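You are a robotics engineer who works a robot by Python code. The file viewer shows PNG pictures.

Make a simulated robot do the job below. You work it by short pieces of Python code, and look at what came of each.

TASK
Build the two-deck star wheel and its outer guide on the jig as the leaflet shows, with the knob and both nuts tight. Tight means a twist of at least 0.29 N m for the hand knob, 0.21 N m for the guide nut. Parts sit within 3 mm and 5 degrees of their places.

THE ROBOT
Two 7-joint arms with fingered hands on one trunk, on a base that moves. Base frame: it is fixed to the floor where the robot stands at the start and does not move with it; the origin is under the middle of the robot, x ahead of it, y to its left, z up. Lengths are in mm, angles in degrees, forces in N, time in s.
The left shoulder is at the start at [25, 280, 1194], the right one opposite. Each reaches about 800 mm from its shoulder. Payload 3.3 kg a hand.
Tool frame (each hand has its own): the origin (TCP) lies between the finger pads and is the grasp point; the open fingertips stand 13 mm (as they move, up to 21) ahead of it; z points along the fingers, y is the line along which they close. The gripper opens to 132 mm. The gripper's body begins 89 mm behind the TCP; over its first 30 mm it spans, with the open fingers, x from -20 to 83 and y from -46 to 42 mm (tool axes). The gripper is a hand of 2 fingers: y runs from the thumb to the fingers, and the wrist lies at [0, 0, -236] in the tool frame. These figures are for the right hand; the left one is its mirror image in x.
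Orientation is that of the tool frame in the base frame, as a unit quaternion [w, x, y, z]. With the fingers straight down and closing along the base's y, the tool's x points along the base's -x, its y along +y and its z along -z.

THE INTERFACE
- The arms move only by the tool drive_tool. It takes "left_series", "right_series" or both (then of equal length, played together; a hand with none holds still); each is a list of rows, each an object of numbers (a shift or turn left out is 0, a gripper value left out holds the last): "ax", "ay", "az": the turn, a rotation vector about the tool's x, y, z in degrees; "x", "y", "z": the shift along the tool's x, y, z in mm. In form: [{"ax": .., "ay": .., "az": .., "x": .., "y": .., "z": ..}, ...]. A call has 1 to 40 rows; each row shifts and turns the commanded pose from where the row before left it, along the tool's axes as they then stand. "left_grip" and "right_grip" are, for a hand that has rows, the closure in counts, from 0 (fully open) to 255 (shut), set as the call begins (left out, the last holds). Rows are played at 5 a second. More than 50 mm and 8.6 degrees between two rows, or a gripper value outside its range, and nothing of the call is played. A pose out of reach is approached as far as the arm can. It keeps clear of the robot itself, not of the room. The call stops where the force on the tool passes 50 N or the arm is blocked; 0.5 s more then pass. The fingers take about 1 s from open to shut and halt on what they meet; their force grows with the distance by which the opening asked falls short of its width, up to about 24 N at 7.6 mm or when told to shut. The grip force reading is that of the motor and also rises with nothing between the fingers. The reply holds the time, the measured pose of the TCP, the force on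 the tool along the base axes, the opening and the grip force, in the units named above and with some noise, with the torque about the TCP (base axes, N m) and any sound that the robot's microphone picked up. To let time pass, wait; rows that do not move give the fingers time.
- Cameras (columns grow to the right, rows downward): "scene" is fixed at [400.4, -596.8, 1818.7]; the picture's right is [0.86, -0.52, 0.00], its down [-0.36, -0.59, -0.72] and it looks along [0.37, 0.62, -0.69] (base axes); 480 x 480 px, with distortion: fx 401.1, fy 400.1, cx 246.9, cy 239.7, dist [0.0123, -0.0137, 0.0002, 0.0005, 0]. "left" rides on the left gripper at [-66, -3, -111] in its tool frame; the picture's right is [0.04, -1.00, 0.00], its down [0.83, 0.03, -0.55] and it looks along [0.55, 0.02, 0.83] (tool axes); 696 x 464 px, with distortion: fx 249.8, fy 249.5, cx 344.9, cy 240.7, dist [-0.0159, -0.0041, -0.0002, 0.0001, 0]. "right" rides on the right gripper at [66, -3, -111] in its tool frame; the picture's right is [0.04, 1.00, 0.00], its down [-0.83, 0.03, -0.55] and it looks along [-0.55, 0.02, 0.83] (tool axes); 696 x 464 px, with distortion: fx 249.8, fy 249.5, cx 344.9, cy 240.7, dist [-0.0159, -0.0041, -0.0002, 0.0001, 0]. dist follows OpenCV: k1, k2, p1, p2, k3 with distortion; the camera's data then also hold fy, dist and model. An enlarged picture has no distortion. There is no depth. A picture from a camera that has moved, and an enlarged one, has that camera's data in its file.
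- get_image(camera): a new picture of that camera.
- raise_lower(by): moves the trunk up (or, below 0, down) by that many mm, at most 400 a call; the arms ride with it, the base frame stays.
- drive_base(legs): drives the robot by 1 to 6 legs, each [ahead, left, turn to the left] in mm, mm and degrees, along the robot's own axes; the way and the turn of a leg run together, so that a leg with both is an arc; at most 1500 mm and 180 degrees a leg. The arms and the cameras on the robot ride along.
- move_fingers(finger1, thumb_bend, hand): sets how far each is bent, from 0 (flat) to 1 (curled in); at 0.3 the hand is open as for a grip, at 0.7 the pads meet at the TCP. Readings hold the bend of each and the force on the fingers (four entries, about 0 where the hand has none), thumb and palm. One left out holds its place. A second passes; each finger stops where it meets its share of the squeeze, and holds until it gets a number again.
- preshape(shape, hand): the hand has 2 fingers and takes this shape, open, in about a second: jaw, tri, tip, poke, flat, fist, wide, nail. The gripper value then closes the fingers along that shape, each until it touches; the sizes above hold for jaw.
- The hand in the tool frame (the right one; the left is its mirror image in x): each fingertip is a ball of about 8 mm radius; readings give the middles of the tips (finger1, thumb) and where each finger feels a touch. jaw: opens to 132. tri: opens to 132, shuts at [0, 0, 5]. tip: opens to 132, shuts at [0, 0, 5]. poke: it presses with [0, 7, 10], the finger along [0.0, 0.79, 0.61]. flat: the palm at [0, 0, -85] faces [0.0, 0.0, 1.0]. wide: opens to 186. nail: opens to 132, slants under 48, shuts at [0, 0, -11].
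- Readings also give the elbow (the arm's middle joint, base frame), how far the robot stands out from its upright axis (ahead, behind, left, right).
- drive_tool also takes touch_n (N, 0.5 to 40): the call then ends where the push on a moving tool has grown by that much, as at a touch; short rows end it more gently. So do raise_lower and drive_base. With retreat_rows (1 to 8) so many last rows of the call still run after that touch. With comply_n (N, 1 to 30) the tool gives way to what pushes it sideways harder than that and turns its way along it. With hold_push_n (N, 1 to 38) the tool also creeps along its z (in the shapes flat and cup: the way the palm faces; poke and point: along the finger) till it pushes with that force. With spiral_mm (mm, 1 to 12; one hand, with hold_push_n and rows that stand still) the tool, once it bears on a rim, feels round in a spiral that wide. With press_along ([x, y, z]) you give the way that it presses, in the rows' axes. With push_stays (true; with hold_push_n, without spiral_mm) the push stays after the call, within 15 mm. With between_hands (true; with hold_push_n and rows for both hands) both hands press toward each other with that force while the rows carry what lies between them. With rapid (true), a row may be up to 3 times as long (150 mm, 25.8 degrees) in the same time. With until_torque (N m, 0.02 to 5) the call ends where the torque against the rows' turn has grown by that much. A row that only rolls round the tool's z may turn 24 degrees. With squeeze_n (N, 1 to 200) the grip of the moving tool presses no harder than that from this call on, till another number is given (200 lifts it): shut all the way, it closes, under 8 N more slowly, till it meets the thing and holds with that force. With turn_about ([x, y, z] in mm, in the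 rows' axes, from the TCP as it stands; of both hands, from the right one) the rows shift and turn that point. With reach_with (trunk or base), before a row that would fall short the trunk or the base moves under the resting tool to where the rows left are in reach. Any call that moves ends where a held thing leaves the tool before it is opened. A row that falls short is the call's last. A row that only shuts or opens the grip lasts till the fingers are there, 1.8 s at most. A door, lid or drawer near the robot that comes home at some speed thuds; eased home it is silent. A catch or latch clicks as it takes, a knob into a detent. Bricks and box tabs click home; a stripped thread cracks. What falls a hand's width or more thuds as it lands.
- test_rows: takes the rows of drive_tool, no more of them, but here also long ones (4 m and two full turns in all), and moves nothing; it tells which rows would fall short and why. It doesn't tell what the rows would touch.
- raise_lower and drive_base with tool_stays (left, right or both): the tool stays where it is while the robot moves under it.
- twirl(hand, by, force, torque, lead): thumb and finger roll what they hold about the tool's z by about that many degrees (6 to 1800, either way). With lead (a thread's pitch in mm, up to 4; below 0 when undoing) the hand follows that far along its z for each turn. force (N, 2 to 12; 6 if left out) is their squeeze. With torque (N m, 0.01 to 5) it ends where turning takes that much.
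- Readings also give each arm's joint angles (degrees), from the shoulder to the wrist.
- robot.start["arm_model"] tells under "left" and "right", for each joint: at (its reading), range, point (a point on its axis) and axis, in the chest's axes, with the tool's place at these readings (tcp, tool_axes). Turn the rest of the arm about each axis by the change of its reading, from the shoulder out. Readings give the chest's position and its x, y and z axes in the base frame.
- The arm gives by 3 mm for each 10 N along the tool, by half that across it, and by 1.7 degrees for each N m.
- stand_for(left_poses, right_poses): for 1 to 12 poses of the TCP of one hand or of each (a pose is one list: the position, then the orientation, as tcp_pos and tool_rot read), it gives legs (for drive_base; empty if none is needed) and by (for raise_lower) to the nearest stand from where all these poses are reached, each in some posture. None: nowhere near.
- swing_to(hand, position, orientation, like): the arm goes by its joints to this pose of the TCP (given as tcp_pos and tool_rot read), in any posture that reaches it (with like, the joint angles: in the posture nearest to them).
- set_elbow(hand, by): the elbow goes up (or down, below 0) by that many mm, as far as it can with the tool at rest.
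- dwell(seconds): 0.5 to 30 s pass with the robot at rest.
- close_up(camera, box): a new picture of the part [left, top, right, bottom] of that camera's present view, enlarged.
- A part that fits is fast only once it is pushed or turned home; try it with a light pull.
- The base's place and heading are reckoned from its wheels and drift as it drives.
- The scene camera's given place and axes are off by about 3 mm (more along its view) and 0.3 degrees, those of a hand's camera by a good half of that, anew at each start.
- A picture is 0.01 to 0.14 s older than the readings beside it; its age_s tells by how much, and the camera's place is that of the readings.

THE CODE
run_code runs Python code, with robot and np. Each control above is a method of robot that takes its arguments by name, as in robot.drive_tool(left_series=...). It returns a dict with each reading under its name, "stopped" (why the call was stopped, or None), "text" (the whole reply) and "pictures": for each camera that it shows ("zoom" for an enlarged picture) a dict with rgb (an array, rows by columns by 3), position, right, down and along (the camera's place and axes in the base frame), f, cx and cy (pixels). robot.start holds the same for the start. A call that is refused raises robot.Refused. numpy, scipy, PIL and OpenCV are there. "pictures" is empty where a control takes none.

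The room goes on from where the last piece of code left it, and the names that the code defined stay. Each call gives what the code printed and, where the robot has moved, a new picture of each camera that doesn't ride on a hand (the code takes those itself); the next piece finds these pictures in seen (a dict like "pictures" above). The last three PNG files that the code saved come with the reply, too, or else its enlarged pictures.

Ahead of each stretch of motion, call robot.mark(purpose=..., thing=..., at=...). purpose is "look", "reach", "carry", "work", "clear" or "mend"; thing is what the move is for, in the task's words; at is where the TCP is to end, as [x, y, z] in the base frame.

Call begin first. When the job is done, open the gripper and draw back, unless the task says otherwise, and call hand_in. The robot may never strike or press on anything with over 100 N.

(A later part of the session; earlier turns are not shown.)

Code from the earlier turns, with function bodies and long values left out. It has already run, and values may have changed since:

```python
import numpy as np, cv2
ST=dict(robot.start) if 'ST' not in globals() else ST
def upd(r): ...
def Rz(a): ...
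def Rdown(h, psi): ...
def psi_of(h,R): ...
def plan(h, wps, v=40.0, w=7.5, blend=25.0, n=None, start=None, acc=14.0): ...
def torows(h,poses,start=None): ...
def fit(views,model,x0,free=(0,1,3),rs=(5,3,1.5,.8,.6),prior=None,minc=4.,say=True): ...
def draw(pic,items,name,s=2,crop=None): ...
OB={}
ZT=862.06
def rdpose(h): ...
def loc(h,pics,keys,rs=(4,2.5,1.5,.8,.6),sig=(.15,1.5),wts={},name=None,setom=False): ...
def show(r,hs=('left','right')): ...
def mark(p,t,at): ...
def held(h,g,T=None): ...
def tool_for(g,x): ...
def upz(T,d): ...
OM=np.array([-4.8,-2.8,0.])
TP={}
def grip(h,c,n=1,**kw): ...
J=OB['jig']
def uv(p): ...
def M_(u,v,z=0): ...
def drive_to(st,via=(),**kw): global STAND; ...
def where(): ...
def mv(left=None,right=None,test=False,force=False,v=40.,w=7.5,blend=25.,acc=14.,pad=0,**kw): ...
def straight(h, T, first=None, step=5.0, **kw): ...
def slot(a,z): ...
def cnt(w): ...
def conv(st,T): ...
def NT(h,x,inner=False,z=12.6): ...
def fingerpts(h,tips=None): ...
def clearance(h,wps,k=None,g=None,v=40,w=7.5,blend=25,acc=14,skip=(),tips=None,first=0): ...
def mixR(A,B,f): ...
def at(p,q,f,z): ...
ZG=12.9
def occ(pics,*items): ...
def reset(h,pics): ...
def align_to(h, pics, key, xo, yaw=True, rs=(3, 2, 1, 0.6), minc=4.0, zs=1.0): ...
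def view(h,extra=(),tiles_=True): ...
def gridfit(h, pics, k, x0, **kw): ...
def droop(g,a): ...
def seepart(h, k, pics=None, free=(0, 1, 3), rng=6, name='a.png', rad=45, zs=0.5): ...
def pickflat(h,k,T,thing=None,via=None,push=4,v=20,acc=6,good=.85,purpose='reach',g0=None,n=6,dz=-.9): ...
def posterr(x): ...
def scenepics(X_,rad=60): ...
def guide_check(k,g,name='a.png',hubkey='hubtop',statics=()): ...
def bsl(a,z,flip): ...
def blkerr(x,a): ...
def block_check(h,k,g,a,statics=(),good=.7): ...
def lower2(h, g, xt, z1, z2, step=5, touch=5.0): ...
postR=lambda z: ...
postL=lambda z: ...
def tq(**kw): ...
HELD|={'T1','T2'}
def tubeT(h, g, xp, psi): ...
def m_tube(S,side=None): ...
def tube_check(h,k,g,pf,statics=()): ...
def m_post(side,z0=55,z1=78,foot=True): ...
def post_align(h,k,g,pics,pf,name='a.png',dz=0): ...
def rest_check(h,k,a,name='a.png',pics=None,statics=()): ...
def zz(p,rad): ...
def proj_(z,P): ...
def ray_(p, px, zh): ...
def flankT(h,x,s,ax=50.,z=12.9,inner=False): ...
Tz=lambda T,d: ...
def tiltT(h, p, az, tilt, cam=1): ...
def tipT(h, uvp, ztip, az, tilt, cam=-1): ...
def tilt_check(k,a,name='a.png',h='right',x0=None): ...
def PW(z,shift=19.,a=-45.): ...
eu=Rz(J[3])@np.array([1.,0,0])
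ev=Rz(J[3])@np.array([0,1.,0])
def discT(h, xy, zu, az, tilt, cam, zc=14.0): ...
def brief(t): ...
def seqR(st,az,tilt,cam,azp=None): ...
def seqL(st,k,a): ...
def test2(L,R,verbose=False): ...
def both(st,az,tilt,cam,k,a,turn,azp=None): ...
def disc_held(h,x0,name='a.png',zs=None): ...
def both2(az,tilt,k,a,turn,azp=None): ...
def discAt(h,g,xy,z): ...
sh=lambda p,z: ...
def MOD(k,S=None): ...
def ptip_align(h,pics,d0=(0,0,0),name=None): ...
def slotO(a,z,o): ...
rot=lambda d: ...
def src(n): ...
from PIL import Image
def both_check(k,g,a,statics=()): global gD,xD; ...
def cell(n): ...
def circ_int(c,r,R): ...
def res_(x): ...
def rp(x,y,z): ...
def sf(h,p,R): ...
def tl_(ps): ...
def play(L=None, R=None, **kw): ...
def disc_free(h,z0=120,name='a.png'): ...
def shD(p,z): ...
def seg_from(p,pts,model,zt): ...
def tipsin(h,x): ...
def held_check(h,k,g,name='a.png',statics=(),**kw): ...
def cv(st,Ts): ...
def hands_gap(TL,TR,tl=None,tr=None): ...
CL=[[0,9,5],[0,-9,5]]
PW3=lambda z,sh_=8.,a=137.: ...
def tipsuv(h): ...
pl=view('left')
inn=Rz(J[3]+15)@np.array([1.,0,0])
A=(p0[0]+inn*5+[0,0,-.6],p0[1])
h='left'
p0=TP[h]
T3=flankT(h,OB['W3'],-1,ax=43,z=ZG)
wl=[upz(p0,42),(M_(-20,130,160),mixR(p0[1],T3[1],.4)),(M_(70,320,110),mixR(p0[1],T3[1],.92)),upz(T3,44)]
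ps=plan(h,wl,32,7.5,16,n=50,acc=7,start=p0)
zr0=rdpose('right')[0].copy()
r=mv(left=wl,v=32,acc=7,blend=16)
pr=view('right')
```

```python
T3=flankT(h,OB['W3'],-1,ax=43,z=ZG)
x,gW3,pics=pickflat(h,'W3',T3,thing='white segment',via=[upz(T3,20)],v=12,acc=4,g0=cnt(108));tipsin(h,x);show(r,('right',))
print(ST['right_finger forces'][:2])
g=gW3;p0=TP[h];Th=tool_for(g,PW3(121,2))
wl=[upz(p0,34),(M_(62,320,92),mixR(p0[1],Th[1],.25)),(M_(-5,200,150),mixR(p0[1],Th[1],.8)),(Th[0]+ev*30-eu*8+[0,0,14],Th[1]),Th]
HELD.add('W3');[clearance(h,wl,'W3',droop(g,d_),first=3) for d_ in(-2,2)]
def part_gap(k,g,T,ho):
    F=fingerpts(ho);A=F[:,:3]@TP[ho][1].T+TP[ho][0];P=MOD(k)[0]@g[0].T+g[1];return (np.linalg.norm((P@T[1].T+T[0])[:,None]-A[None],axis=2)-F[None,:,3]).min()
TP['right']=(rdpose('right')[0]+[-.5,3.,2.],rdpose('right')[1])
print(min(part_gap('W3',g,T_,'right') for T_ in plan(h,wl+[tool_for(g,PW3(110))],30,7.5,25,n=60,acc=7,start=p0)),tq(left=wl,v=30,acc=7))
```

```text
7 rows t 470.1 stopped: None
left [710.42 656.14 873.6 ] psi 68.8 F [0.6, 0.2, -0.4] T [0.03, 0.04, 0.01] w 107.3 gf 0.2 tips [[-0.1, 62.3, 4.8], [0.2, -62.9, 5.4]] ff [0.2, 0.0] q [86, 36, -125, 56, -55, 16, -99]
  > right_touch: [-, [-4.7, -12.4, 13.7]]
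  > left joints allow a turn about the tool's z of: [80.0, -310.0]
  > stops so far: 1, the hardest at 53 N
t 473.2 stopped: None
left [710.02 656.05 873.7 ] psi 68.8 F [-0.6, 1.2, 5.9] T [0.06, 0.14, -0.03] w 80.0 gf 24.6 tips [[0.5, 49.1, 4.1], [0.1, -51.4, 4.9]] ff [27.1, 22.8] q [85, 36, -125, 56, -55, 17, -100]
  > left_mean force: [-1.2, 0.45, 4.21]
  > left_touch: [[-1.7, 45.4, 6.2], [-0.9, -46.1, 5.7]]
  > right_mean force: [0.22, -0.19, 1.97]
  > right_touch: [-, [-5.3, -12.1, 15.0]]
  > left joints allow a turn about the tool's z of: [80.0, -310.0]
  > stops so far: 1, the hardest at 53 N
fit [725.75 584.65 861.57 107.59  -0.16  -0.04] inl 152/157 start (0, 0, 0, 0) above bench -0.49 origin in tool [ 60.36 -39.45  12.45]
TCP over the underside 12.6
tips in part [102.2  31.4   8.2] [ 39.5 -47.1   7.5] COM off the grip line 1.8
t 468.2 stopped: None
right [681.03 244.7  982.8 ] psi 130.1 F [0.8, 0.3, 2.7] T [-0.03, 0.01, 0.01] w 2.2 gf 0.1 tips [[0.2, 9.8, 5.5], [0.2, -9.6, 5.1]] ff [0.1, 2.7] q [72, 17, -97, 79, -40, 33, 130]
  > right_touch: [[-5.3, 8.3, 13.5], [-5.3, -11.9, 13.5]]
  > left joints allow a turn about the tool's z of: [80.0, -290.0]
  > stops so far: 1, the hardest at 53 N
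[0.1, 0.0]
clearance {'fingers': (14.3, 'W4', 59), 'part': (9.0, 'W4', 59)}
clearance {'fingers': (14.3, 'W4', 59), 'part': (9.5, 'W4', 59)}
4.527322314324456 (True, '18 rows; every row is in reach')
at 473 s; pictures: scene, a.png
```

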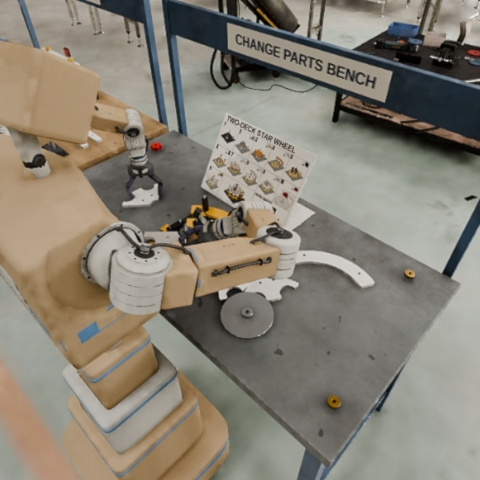

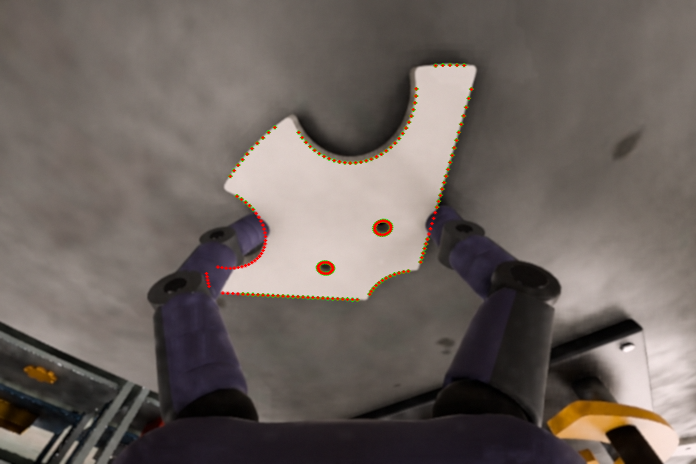

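```python
Th=(Th[0]+ev*5,Th[1])
wl=[upz(p0,34),(M_(62,320,92),mixR(p0[1],Th[1],.25)),(M_(-5,200,150),mixR(p0[1],Th[1],.8)),(Th[0]+ev*30-eu*8+[0,0,14],Th[1]),Th]
mark('carry','white segment',tool_for(g,PW3(110))[0])
r=mv(left=wl,v=28,acc=6);show(r,('right',))
pics=view(h);reset(h,pics);occ(pics)
x,gW3,Oy=gridfit(h,pics,'W3',held(h,g),dy=(0,-2,2),pit=(0,-2,2,-4,4),good=.85)
occ(pics,('W3',x),('W4',OB['W4']));OB['hub'][3],Oh_=align_to(h,pics,'hubtop',OB['hub']);x=held(h,gW3);print(x-PW3(110),OB['hub'][3])
draw(pics[0],[(MOD('W3'),x),(MOD('hubtop'),OB['hub']),(MOD('W4'),OB['W4'])],'a.png',s=2)
pr=view('right');Image.fromarray(pr[0]['rgb']).resize((1392,928),Image.BICUBIC).save('b.png')
```

```text
20 rows t 478.2 stopped: None
left [659.05 329.92 995.  ] psi 113.6 F [0.3, 1.2, -1.8] T [0.0, 0.0, -0.02] w 79.9 gf 24.3 tips [[0.5, 49.1, 4.1], [0.1, -51.4, 4.9]] ff [22.8, 23.0] q [103, 13, -110, 113, -70, 4, 18]
  > left_touch: [[-0.9, 43.3, 4.8], [-1.3, -45.9, 5.1]]
  > right_touch: [[-5.8, 7.8, 15.4], [-5.5, -12.2, 13.2]]
  > left joints allow a turn about the tool's z of: [200.0, -150.0]
  > stops so far: 1, the hardest at 53 N
t 478.2 stopped: None
right [682.39 242.97 982.6 ] psi 130.1 F [0.1, 0.5, 2.3] T [-0.01, 0.0, -0.01] w 3.7 gf 0.0 tips [[0.2, 9.8, 5.5], [0.2, -9.6, 5.1]] ff [0.3, 1.8] q [72, 18, -96, 79, -40, 32, 131]
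  > left_touch: [[-0.9, 43.3, 4.8], [-1.3, -45.9, 5.1]]
  > right_touch: [[-5.8, 7.8, 15.4], [-5.5, -12.2, 13.2]]
  > left joints allow a turn about the tool's z of: [200.0, -150.0]
  > stops so far: 1, the hardest at 53 N
fit [719.59 289.32 981.6  152.39  -0.54  -0.18] inl 147/157 start (0, 0, 0, 0) above bench 119.54 origin in tool [ 60.19 -39.58  13.5 ]
fit [718.73 285.65 890.99  15.27   0.     0.  ] n 70/200 inl 57 med 0.084
  shift [-0.43  0.45  1.07]
[-6.23  7.39 10.61  0.12 -0.54 -0.18] 15.26652956841186
at 478 s; pictures: scene, a.png, b.png
```

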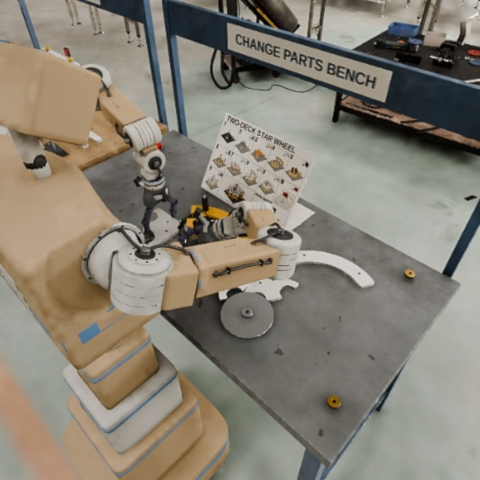

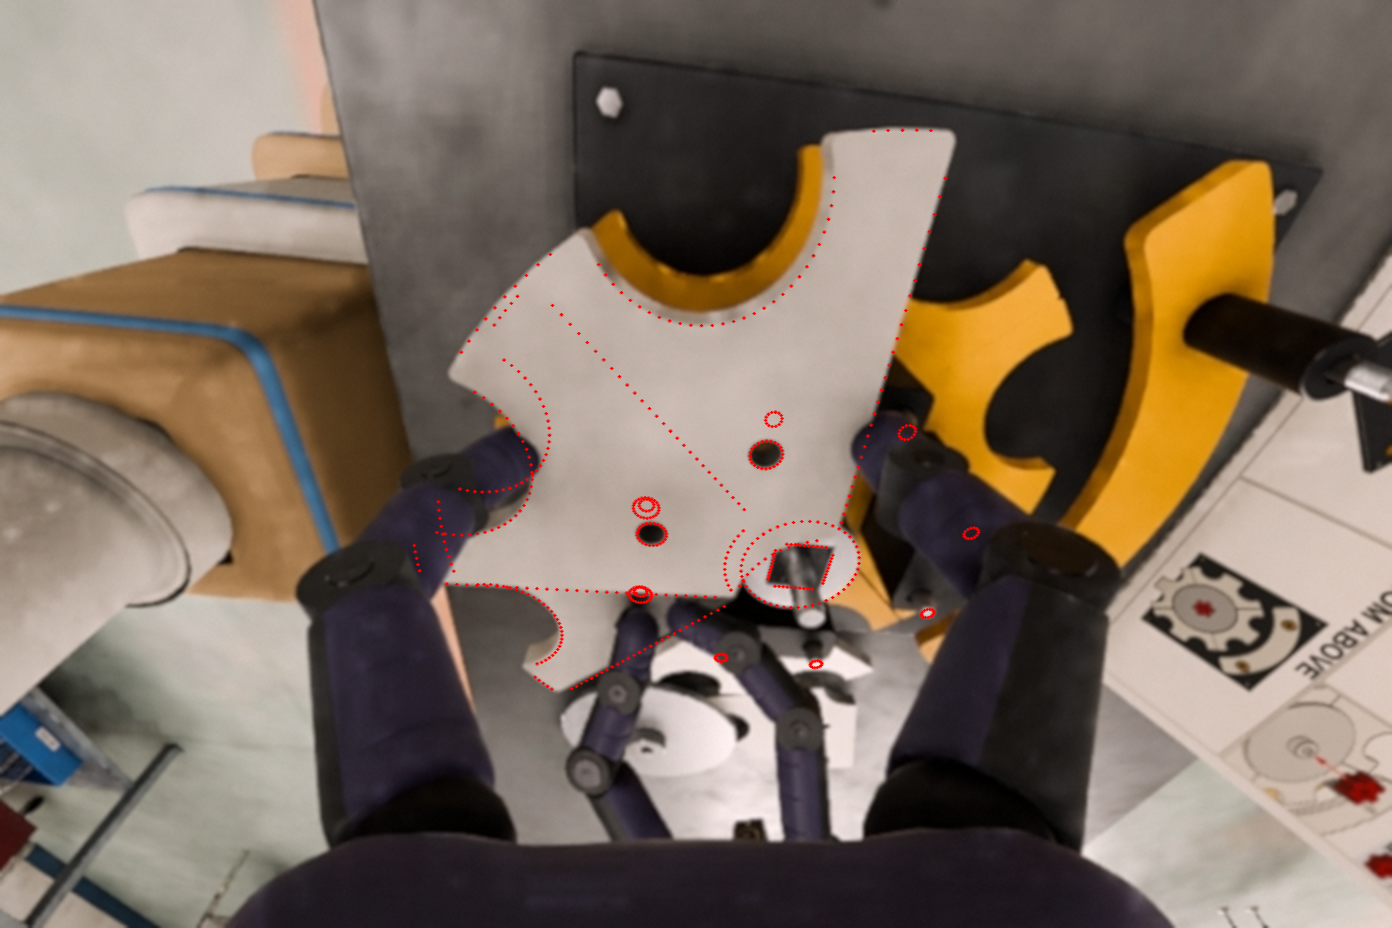

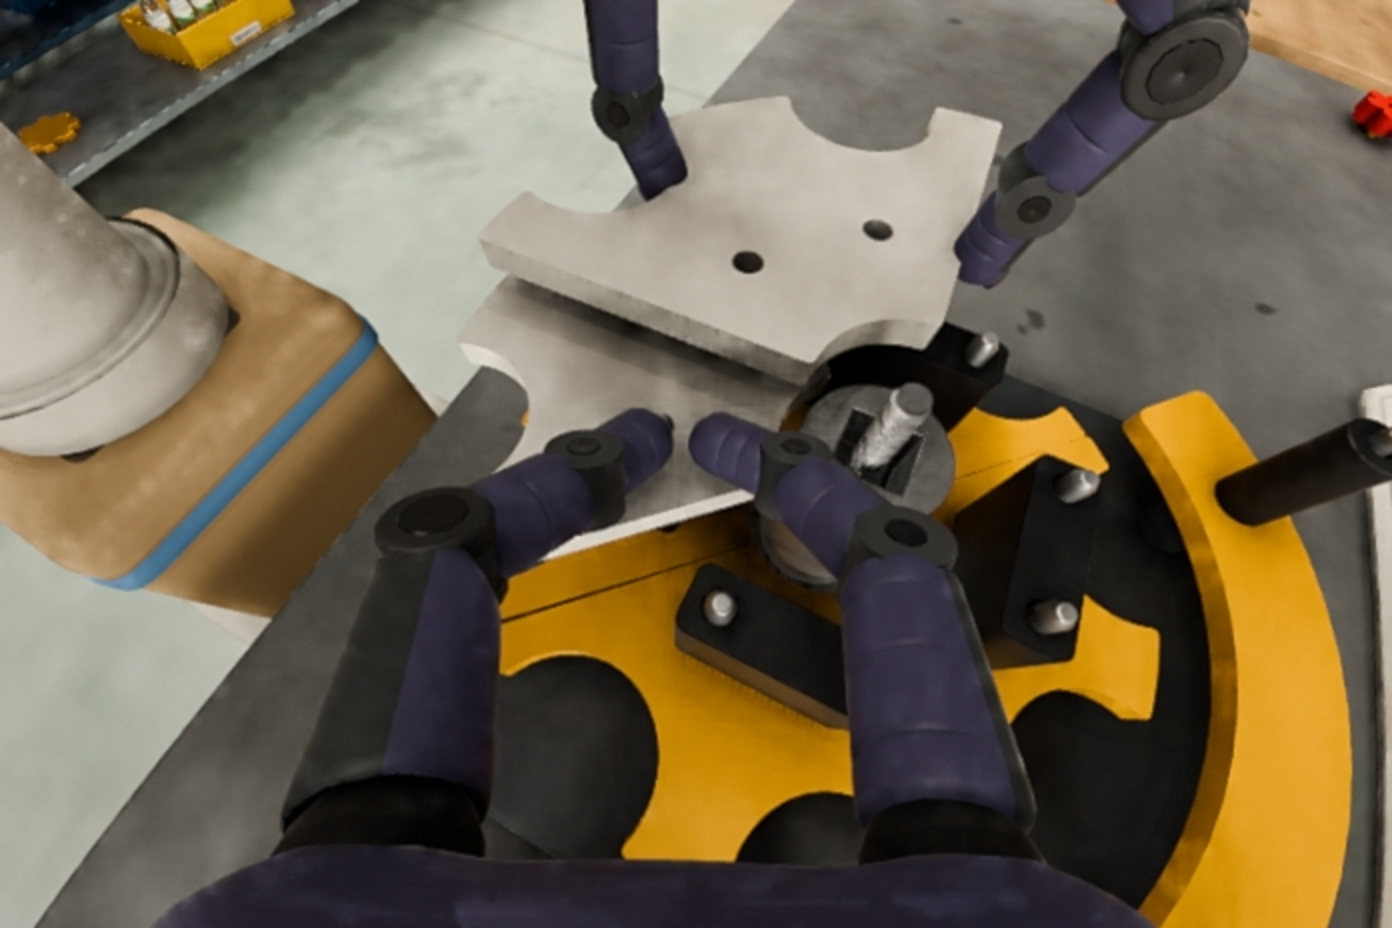

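```python
g=gW3;xt=PW3(110,10.5,137.)
A=tool_for(g,PW3(117,8.5));B_=tool_for(g,PW3(114.5,10.5));Cc=tool_for(g,PW3(109.3,10.5))
print(part_gap('W3',g,Cc,'right'))
poses=[((TP[h][0]+A[0])/2,mixR(TP[h][1],A[1],.6)),A,B_,upz(B_,-2.6),Cc]
r=upd(robot.drive_tool(left_series=torows(h,poses,start=TP[h]),touch_n=3.));TP[h]=rdpose(h);show(r)
pics=view(h);reset(h,pics);occ(pics)
x,gW3,Oy=gridfit(h,pics,'W3',held(h,g),dy=(0,-2,2),pit=(0,-2,2,-4,4),good=.85)
occ(pics,('W3',x),('W4',OB['W4']));OB['hub'][3],Oh_=align_to(h,pics,'hubtop',OB['hub']);x=held(h,gW3);print(x-xt,OB['hub'][3])
draw(pics[0],[(MOD('W3'),x),(MOD('hubtop'),OB['hub']),(MOD('W4'),OB['W4'])],'a.png',s=2)
pr=view('right');Image.fromarray(pr[0]['rgb']).resize((1392,928),Image.BICUBIC).save('b.png')
```

```text
2.763731523903619
t 480.0 stopped: stopped in row 5 (left hand): the force on the tool changed by as much as was asked; the commanded pose now lies on the row's line, as far along as the tool got
left [668.25 321.31 984.3 ] psi 113.6 F [0.2, 0.4, 0.8] T [0.04, 0.0, -0.03] w 79.7 gf 24.4 tips [[0.5, 49.1, 4.1], [0.1, -51.4, 4.9]] ff [22.7, 23.2] q [101, 11, -110, 110, -69, 3, 16]
right [682.38 242.67 982.6 ] psi 130.1 F [-0.5, 0.5, 2.1] T [-0.01, -0.01, 0.03] w 5.0 gf 0.0 tips [[0.2, 9.8, 5.5], [0.6, -10.9, 3.5]] ff [0.6, 0.3] q [72, 18, -96, 79, -40, 32, 131]
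  > left_touch: [[-0.9, 43.4, 4.7], [-0.8, -46.4, 5.9]]
  > right_touch: [[-6.0, 7.2, 15.3], -]
  > left joints allow a turn about the tool's z of: [200.0, -160.0]
  > stops so far: 1, the hardest at 53 N
  > stopped in row 5 (left hand): the force on the tool changed by as much as was asked; the commanded pose now lies on the row's line, as far along as the tool got
fit [728.13 281.4  972.88 152.42   0.49   0.28] inl 141/156 start (0, 0, 0, 0) above bench 110.82 origin in tool [ 60.26 -39.61  12.66]
fit [718.21 286.61 892.88  15.2    0.     0.  ] n 68/200 inl 53 med 0.094
  shift [ 0.09 -0.51 -0.82]
[ 0.63 -0.33  0.    0.15  0.49  0.28] 15.200046072687162
at 480 s; pictures: scene, a.png, b.png
```

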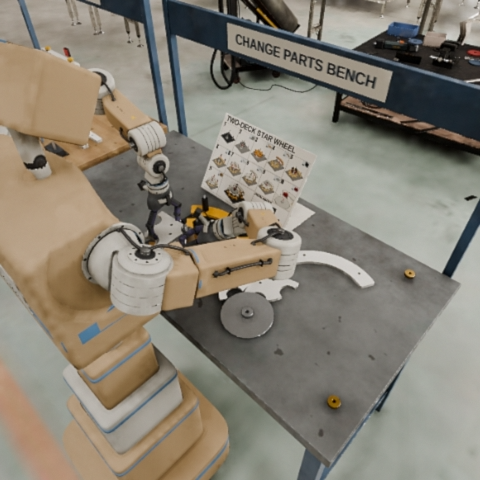

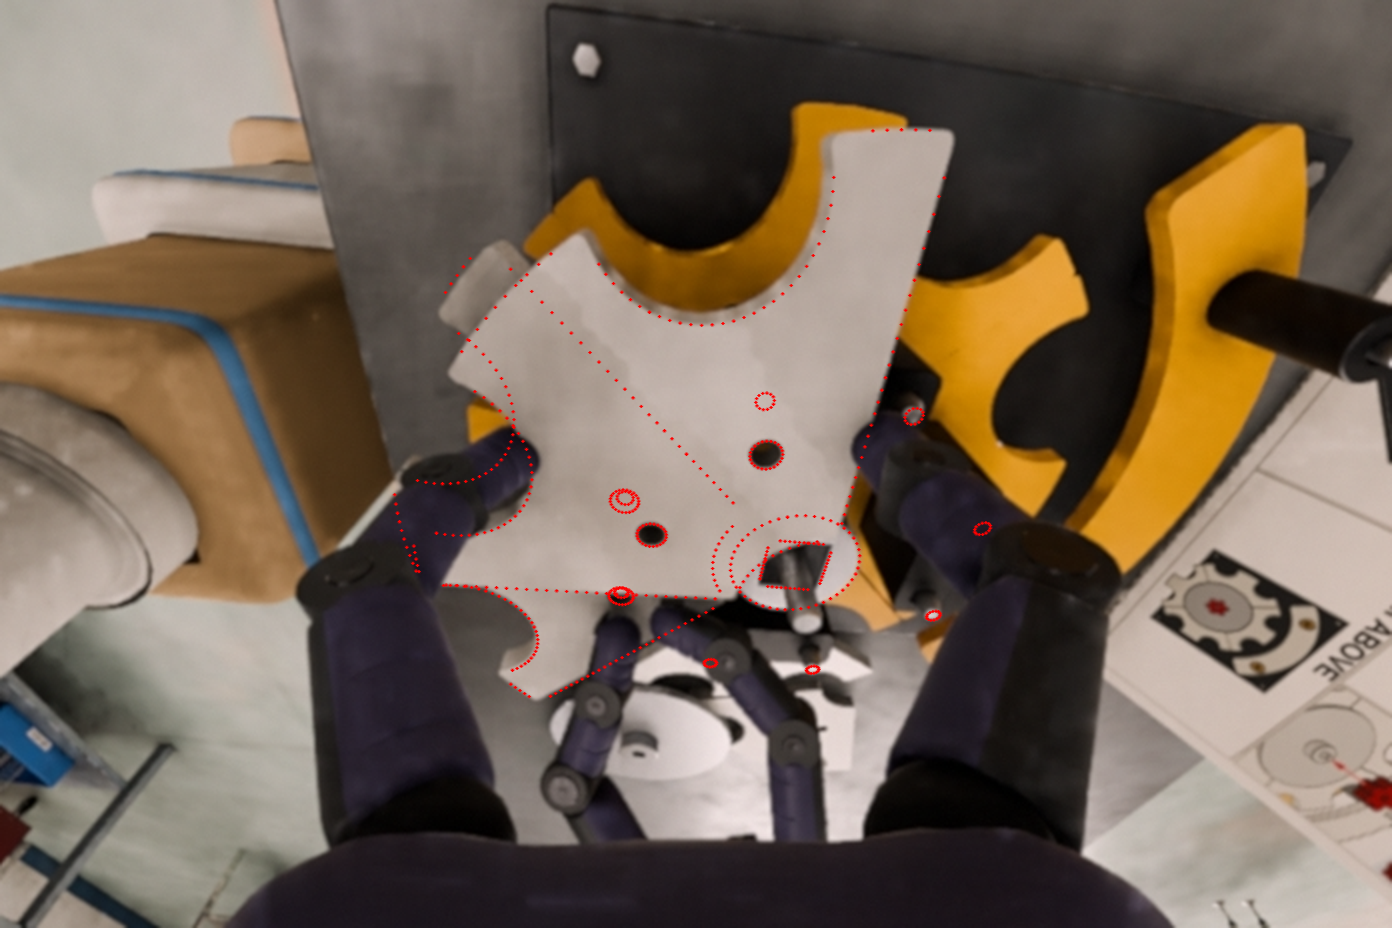

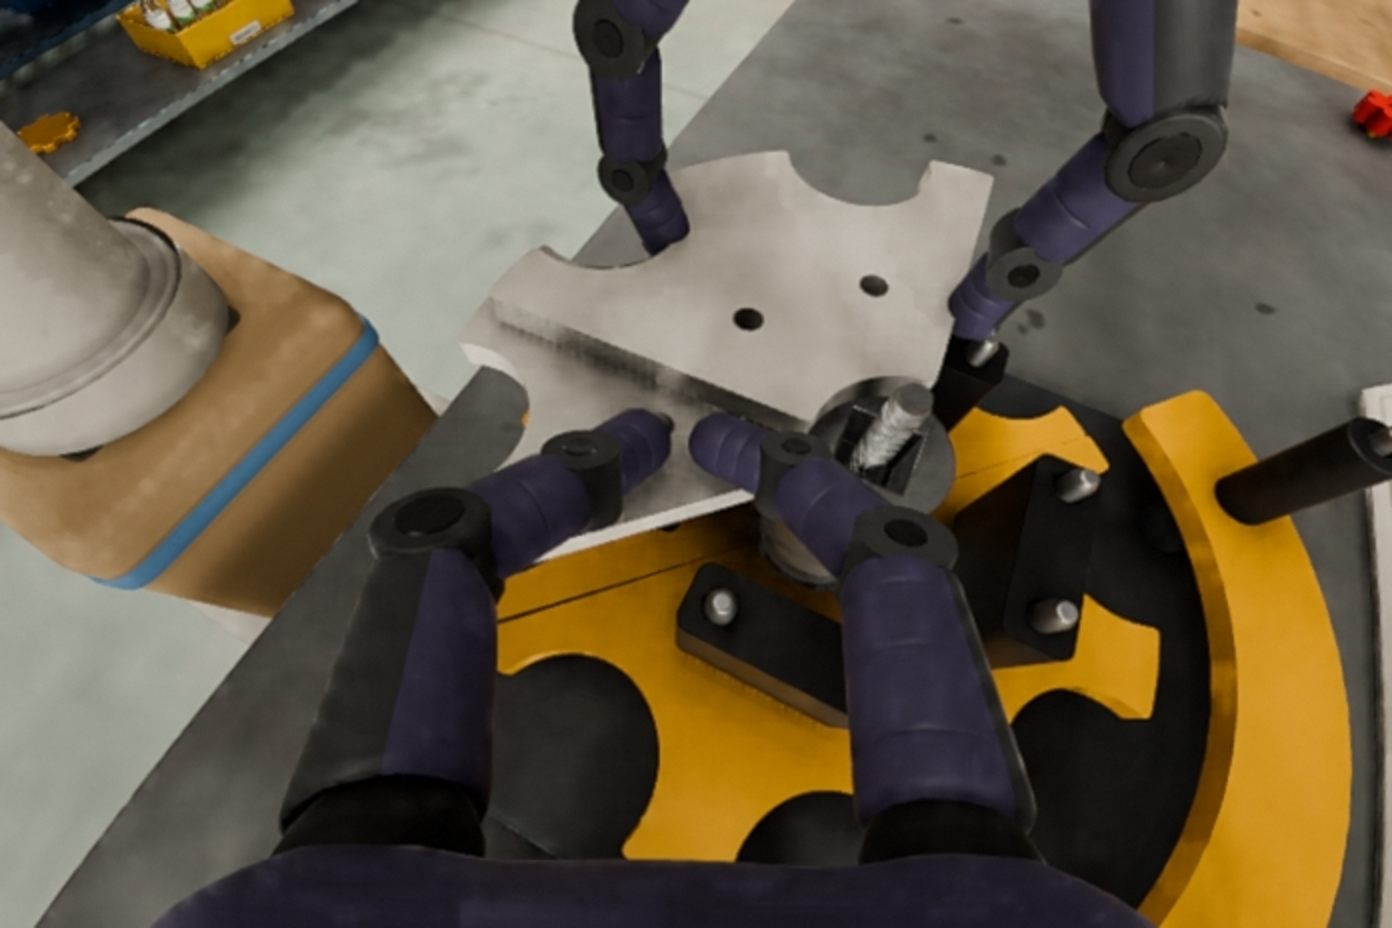

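```python
mark('clear','white segment',upz(TP[h],40)[0])
r=grip(h,cnt(97),n=3);TP[h]=rdpose(h);HELD.discard('W3')
def pose_of(h,k,x0,free=range(6),al=True,name=None,others=()):
    pics=view(h);reset(h,pics);occ(pics)
    x,O=fit(pics,MOD(k),x0,free=free,rs=(2.5,1.5,.8,.6))
    if al:
        occ(pics,(k,x),*[(s,OB[s]) for s in others]);p_=pics[0]['position'].copy();yh,_=align_to(h,pics,'hubtop',OB['hub']);x[:3]+=pics[0]['position']-p_
    if name:draw(pics[0],[(MOD(k),x),(MOD('hubtop'),OB['hub'])]+[(MOD(s),OB[s]) for s in others],name,s=2)
    return x,pics
x1,pics=pose_of(h,'W3',x,others=['W4']);print(x1-xt)
TP['right']=rdpose('right');T=upz(TP['right'],3.4)
r=play(None,[upz(T,-1.7),T,T,T])
x2,pics=pose_of(h,'W3',x1,others=['W4'],name='a.png');print(x2-x1)
pr=view('right');Image.fromarray(pr[0]['rgb']).resize((1392,928),Image.BICUBIC).save('b.png')
```

```text
t 481.5 stopped: None
left [668.15 321.21 984.1 ] psi 113.6 F [-0.6, 0.7, 0.8] T [0.03, 0.03, -0.02] w 96.3 gf 0.0 tips [[0.2, 55.7, 4.8], [-0.4, -57.5, 5.0]] ff [0.1, 0.0] q [101, 11, -110, 110, -69, 3, 16]
  > left_mean force: [0.15, 0.13, 0.22]
  > right_mean force: [-0.1, -0.16, 0.63]
  > right_touch: [[-5.0, 8.8, 13.5], -]
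  > left joints allow a turn about the tool's z of: [200.0, -160.0]
  > stops so far: 1, the hardest at 53 N
fit [728.16 281.37 972.77 152.4    0.45  -0.02] n 180/196 inl 178 med 0.050
fit [718.74 285.68 892.1   15.55   0.     0.  ] n 66/200 inl 55 med 0.103
  shift [-0.44  0.42 -0.04]
[ 0.12  0.57  0.67  0.14  0.45 -0.02]
t 482.4 stopped: None
left [668.15 321.21 984.1 ] psi 113.6 F [-0.3, 0.7, 0.7] T [-0.02, 0.0, -0.02] w 96.3 gf 0.0 tips [[0.2, 55.7, 4.8], [-0.4, -57.5, 5.0]] ff [0.1, 0.0] q [101, 11, -110, 110, -69, 3, 16]
right [682.63 244.57 986.2 ] psi 130.3 F [-0.1, 0.5, -0.6] T [-0.01, 0.01, -0.01] w 4.1 gf 0.0 tips [[0.2, 9.8, 5.5], [0.1, -9.9, 4.0]] ff [0.0, 0.0] q [72, 18, -96, 80, -40, 32, 131]
  > left_mean force: [0.07, -0.04, -0.58]
  > right_mean force: [0.23, 0.5, 0.52]
  > right joints allow a turn about the tool's z of: [60.0, -340.0]
  > stops so far: 1, the hardest at 53 N
fit [728.17 281.39 972.81 152.41   0.46  -0.05] n 179/196 inl 176 med 0.048
fit [718.85 285.56 892.    15.33   0.     0.  ] n 64/200 inl 53 med 0.091
  shift [-0.55  0.54  0.06]
[-0.09  0.14  0.14  0.01  0.01 -0.02]
at 482 s; pictures: scene, a.png, b.png
```

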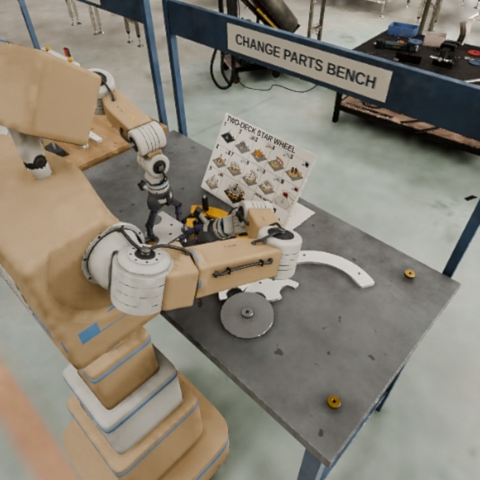

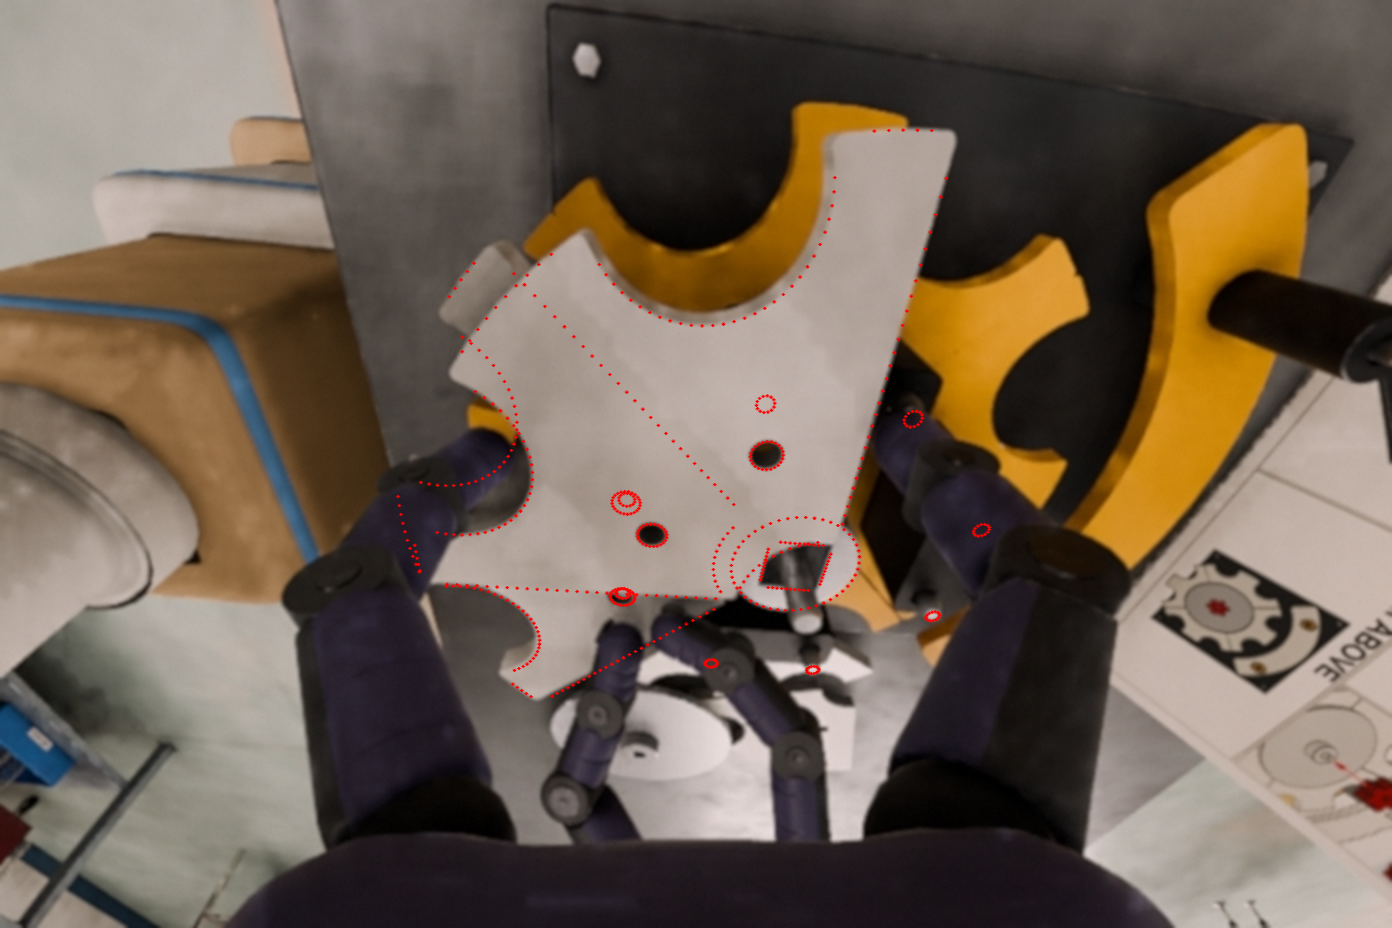

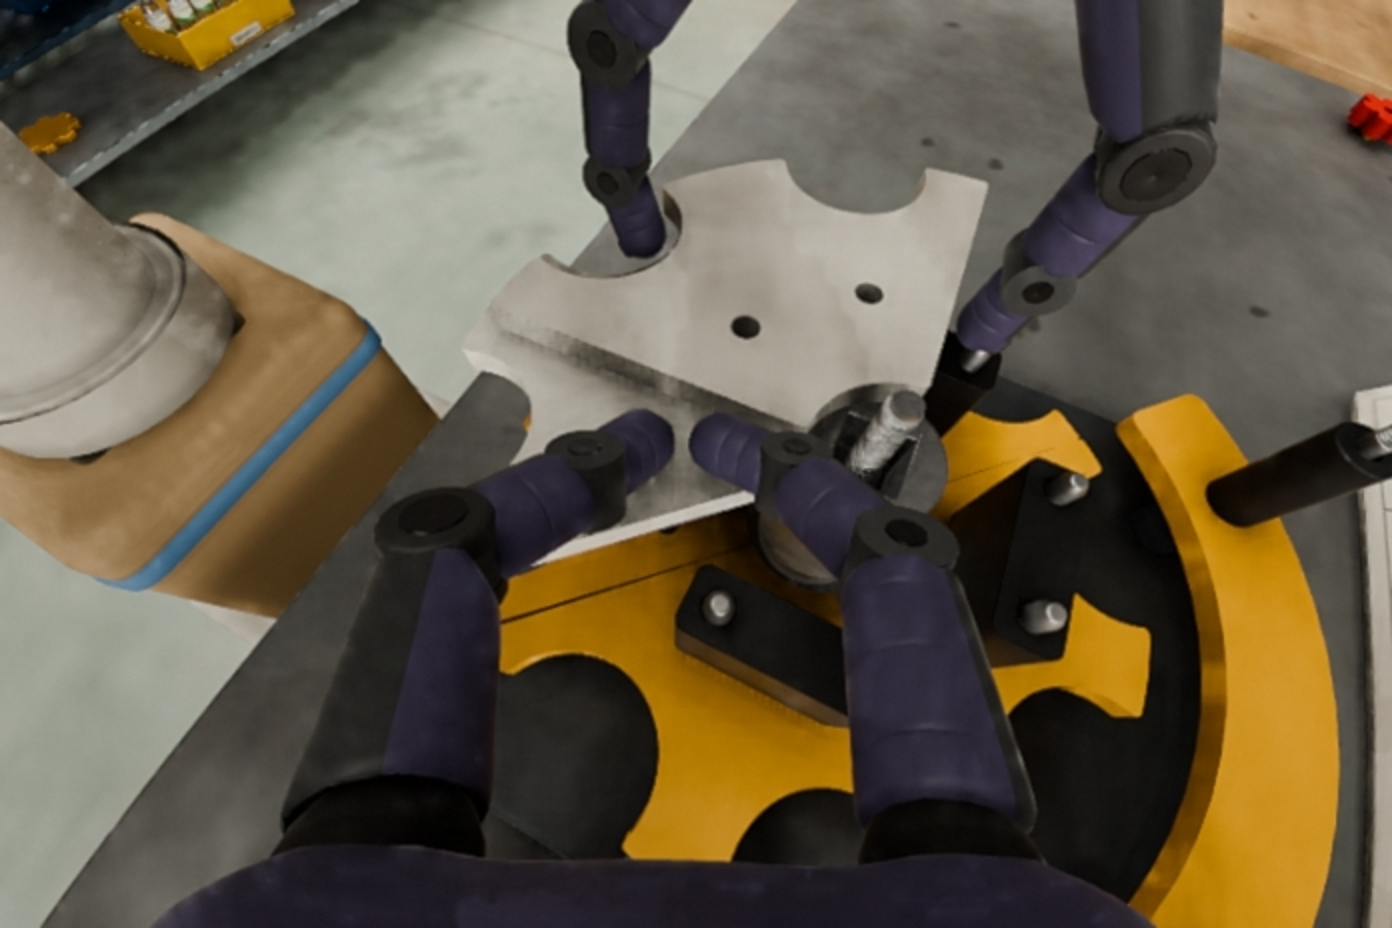

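```python
OB['W3']=x2.copy();OB['W3'][2]=ZT+110;OB['W3'][4:]=0
TP['left']=rdpose('left');TP['right']=rdpose('right')
hr='right'
T2=flankT(hr,OB['W2'],-1,ax=43,z=11.5);SF=flankT(hr,slot(0,100),-1,ax=43);T1=flankT(hr,OB['W1'],-1,ax=43);PWR=lambda z,s=10.5,a=-43.:PW(z,s,a);P1=flankT(hr,PWR(110),-1,ax=43)
print([round(psi_of(hr,T_[1])-J[3]) for T_ in(T2,SF,T1,P1)])
def via(A,B,z,f=.5):return (at(A[0],B[0],f,z),mixR(A[1],B[1],f))
for st in[(-345,55,0),(-345,35,0),(-345,15,0),(-350,30,-6)]:
    HL=tipT('left',(48,26),110,115,58,cam=1);RL=tipT('left',(20,100),170,115,58,cam=1)
    DV=lambda p,z:(np.r_[p[:2],ZT+z],Rdown(hr,J[3]+250))
    Rs=[(M_(-20,-120,165),Rdown(hr,J[3]+175)),upz(T2,60),T2,upz(T2,60),via(T2,SF,170),upz(SF,40),SF,upz(SF,45),via(SF,T1,150),upz(T1,45),T1,upz(T1,50),via(T1,P1,150),upz(P1,30),P1,upz(P1,45),DV(OB['disc'],70),DV(OB['disc'],18),DV(OB['disc'],110),DV(OB['hub'],175),DV(OB['hub'],138),DV(OB['hub'],185),DV(M_(60,-120),180)]
    NL=lambda a,s,z=110:NT('left',PW(z,s,a))
    Ls=[upz(TP['left'],50) if 0 else RL]*5+[upz(HL,20)]+[HL]*10+[RL]*7
    print(st,test2(cv(st,Ls),cv(st,Rs)))
    print('   swing',test2(cv(st,[RL,upz(NL(137,10.5),45),NL(137,10.5),NL(122,10.5),NL(105,0),NL(90,0),NL(90,0,100),upz(NL(90,0),45)]),cv(st,[Rs[0],DV(M_(60,-120),180)])))
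print(hands_gap(HL,SF,CL,[[0,49,5],[0,-49,5]]),hands_gap(HL,P1,CL,[[0,49,5],[0,-49,5]]))
```

```text
[-120, -39, -159, -82]
(-345, 55, 0) left hand: row 1, 2, 3, 4, 5, 6, 7, 8, 9, 10, 11, 12, 13, 14, 15, 16, 17, 18, 19, 20, 21, 22, 23 (row 1: joint 7 at its 
   swing left hand: row 1, 2, 3, 4, 5 (row 1: joint 7 at its end; short by 13.0 mm and 24.0 degrees; another posture of the arm r
(-345, 35, 0) left hand: row 1, 2, 3, 4, 5, 6, 7, 8, 9, 10, 11, 12, 13, 14, 15, 16, 17, 18, 19, 20, 21, 22, 23 (row 1: joint 3, 7 at i
   swing left hand: row 1, 2, 3, 4 (row 1: joint 3, 7 at its end; short by 9.0 mm and 23.0 degrees; another posture of the arm re
(-345, 15, 0) left hand: row 1, 2, 3, 4, 5, 6, 7, 8, 9, 10, 11, 12, 13, 14, 15, 16, 17, 18, 19, 20, 21, 22, 23 (row 1: joint 7 at its 
   swing left hand: row 1, 2, 3, 4 (row 1: joint 7 at its end; short by 12.0 mm and 29.0 degrees; another posture of the arm reac
(-350, 30, -6) left hand: row 1, 2, 3, 4, 5, 6, 7, 8, 9, 10, 11, 12, 13, 14, 15, 16, 17, 18, 19, 20, 21, 22, 23 (row 1: joint 7 at its  || right hand: row 6, 7, 8, 9 (row 6: the arm would meet the robot's body; short by 21.0 mm and 9.0 degrees; another postur
   swing left hand: row 1, 2, 3, 4, 5, 6 (row 1: joint 7 at its end; short by 11.0 mm and 27.0 degrees; another posture of the ar
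23.71489799684089 60.8260921996788
at 482 s; pictures: scene
```

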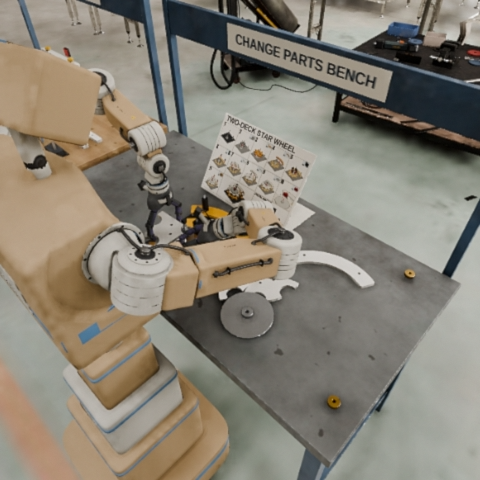

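```python
for az,tl in[(115,42),(125,45),(135,45)]:
    HL=tipT('left',(48,26),110,az,tl,cam=-1);F=fingerpts('left',CL);X=F[:,:3]@HL[1].T+HL[0]
    print(az,tl,'gaps %.0f %.0f'%(hands_gap(HL,SF,CL,[[0,49,5],[0,-49,5]]),hands_gap(HL,P1,CL,[[0,49,5],[0,-49,5]])),'cam z',(X[-1,2]-ZT).round(),uv(X[-1]).round(),[uv(HL[0]+HL[1]@np.array(t)).round() for t in CL])
az,tl=122,45
HL=tipT('left',(48,26),110,az,tl,cam=-1);RL=tipT('left',(20,100),170,az,tl,cam=-1)
for st in[(-345,55,0),(-345,35,0),(-345,15,0),(-335,25,0)]:
    Ls=[RL]*5+[upz(HL,20)]+[HL]*10+[RL]*7
    print(st,test2(cv(st,Ls),cv(st,Rs)))
    print('   swing',test2(cv(st,[RL,upz(NL(137,10.5),45),NL(137,10.5),NL(122,10.5),NL(105,0),NL(90,0),NL(90,0,100),upz(NL(90,0),45)]),cv(st,[Rs[0],DV(M_(60,-120),180)])))
```

```text
115 42 gaps 18 61 cam z 146.0 [-15. 133.] [array([40., 22.]), array([56., 30.])]
125 45 gaps 27 53 cam z 140.0 [-34. 122.] [array([41., 21.]), array([55., 31.])]
135 45 gaps 32 41 cam z 140.0 [-49. 106.] [array([42., 20.]), array([54., 32.])]
(-345, 55, 0) every row is in reach
   swing every row is in reach
(-345, 35, 0) every row is in reach
   swing every row is in reach
(-345, 15, 0) every row is in reach
   swing every row is in reach
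(-335, 25, 0) every row is in reach
   swing every row is in reach
at 482 s; pictures: scene
```

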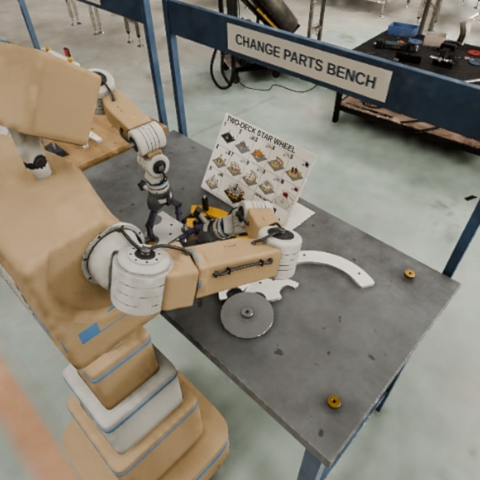

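```python
stR=(-345,35,0.);azL,tlL=120,42
HL=tipT('left',(48,26),110,azL,tlL,cam=-1);RL=tipT('left',(18,112),172,azL,tlL,cam=-1)
pL,pR=TP['left'],TP['right'];Lr=conv(stR,RL);Rr=conv(stR,upz(T2,105))
wl=[upz(pL,46),(at(pL[0],Lr[0],.5,182),mixR(pL[1],Lr[1],.5)),Lr]
Rm=Rdown(hr,J[3]+165)
wr=[(pR[0]+Rz(J[3]-65)@[14,0,30],pR[1]),(M_(-25,-150,165),mixR(pR[1],Rm,.8)),(at(M_(-25,-150),Rr[0],.75,135),mixR(Rm,Rr[1],.6)),Rr]
print(tq(left=wl,right=wr,v=30,w=8,acc=7,blend=14))
n=max(len(plan('left',wl,30,8,14,acc=7,start=pL)),len(plan('right',wr,30,8,14,acc=7,start=pR)))
PL=plan('left',wl,30,8,14,n=n,acc=7,start=pL);PR=plan('right',wr,30,8,14,n=n,acc=7,start=pR)
print(n,min(hands_gap(a,b) for a,b in zip(PL,PR)),[(round(np.linalg.norm(p[:2]-pL[0][:2]),1),round(p[2]-ZT)) for p,R in PL[:10]],[(uv(p).round(),round(p[2]-ZT)) for p,R in PR[:8]])
clearance('left',wl,first=25,blend=14);clearance('right',wr,first=10,blend=14)
F=fingerpts('left');print('left lowest over the wheel',(F[:,:3]@Lr[1].T+Lr[0]-F[:,3:]*[0,0,1])[:,2].min()-ZT)
```

```text
(True, '24 rows; every row is in reach')
24 65.25992305029165 [(np.float64(0.0), 123), (np.float64(0.0), 125), (np.float64(0.0), 129), (np.float64(0.0), 135), (np.float64(0.0), 143), (np.float64(0.0), 152), (np.float64(0.1), 162), (np.float64(1.9), 169), (np.float64(5.8), 171), (np.float64(9.9), 174)] [(array([-45., -32.]), 127), (array([-43., -36.]), 136), (array([-40., -43.]), 151), (array([-38., -53.]), 155), (array([-36., -67.]), 157), (array([-34., -81.]), 158), (array([-32., -95.]), 159), (array([ -31., -109.]), 161)]
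clearance {'fingers': (42.0, 'W3', 25)}
clearance {'fingers': (38.2, 'W4', 10)}
left lowest over the wheel 172.0
at 482 s; pictures: scene
```

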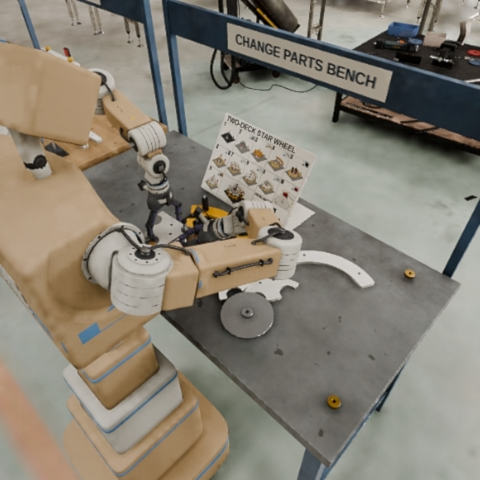

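```python
mark('clear','white segment',Rr[0])
r=play(PL,PR)
mark('reach','white segment',T2[0])
drive_to(stR)
h='right';pr=view(h);reset(h,pr);occ(pr)
O=loc(h,pr,['W2','W1','plate','Y3','W4','W3'],rs=(8,5,3,1.5,.8,.6),sig=(.5,8),setom=True,name='a.png');TP['left']=rdpose('left');print(where(),OM)
```

```text
t 488.2 stopped: None
left [ 706.95  294.23 1046.4 ] psi 134.5 F [-0.2, -0.2, -1.2] T [-0.03, 0.02, -0.01] w 96.3 gf 0.1 tips [[0.2, 55.7, 4.8], [-0.4, -57.5, 5.0]] ff [0.0, 0.1] q [90, 44, -102, 132, -40, -25, 16]
right [782.82   8.45 986.2 ] psi -105.4 F [-0.1, 0.3, 0.7] T [0.02, -0.02, 0.01] w 4.2 gf 0.1 tips [[0.2, 9.1, 4.5], [0.1, -9.9, 4.0]] ff [0.0, 0.0] q [108, 32, -124, 113, -54, 7, 18]
  > left joints allow a turn about the tool's z of: [190.0, -150.0]
  > right joints allow a turn about the tool's z of: [160.0, -190.0]
  > stops so far: 1, the hardest at 53 N
[[23.7, 102.2, 0.54]] now at [-343.79   37.79   -0.04]
t 489.5 stopped: None
left [ 702.95  400.45 1046.5 ] psi 134.9 F [0.7, -0.5, -0.7] T [0.02, 0.01, 0.01] w 96.3 gf 0.1 tips [[0.2, 55.7, 4.8], [-0.4, -57.5, 5.0]] ff [0.1, 0.0] q [90, 43, -102, 132, -41, -25, 16]
right [779.52 114.85 987.1 ] psi -104.8 F [-0.7, 0.8, 0.8] T [0.04, 0.03, 0.01] w 4.2 gf 0.0 tips [[0.2, 9.1, 4.5], [0.1, -9.9, 4.0]] ff [0.0, 0.0] q [108, 33, -124, 113, -54, 7, 18]
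  > stops so far: 1, the hardest at 53 N
loc right [779.15 113.11 986.37] psi -104.76 lean [-2.16  7.89] | -readings [-1.22 -1.13 -0.78] [ 0.01 -0.04  0.07] | -planned [-1.22 -1.13 -0.78] | {'W2': (175, 0.22), 'W1': (170, 0.1), 'plate': (77, 0.27), 'Y3': (73, 0.23), 'W4': (15, 0.27), 'W3': (5, 0.11)}
OM [-5.3  -5.12 -1.23]
[-345.53   36.6     0.02] [-5.3  -5.12 -1.23]
at 489 s; pictures: scene, a.png
```

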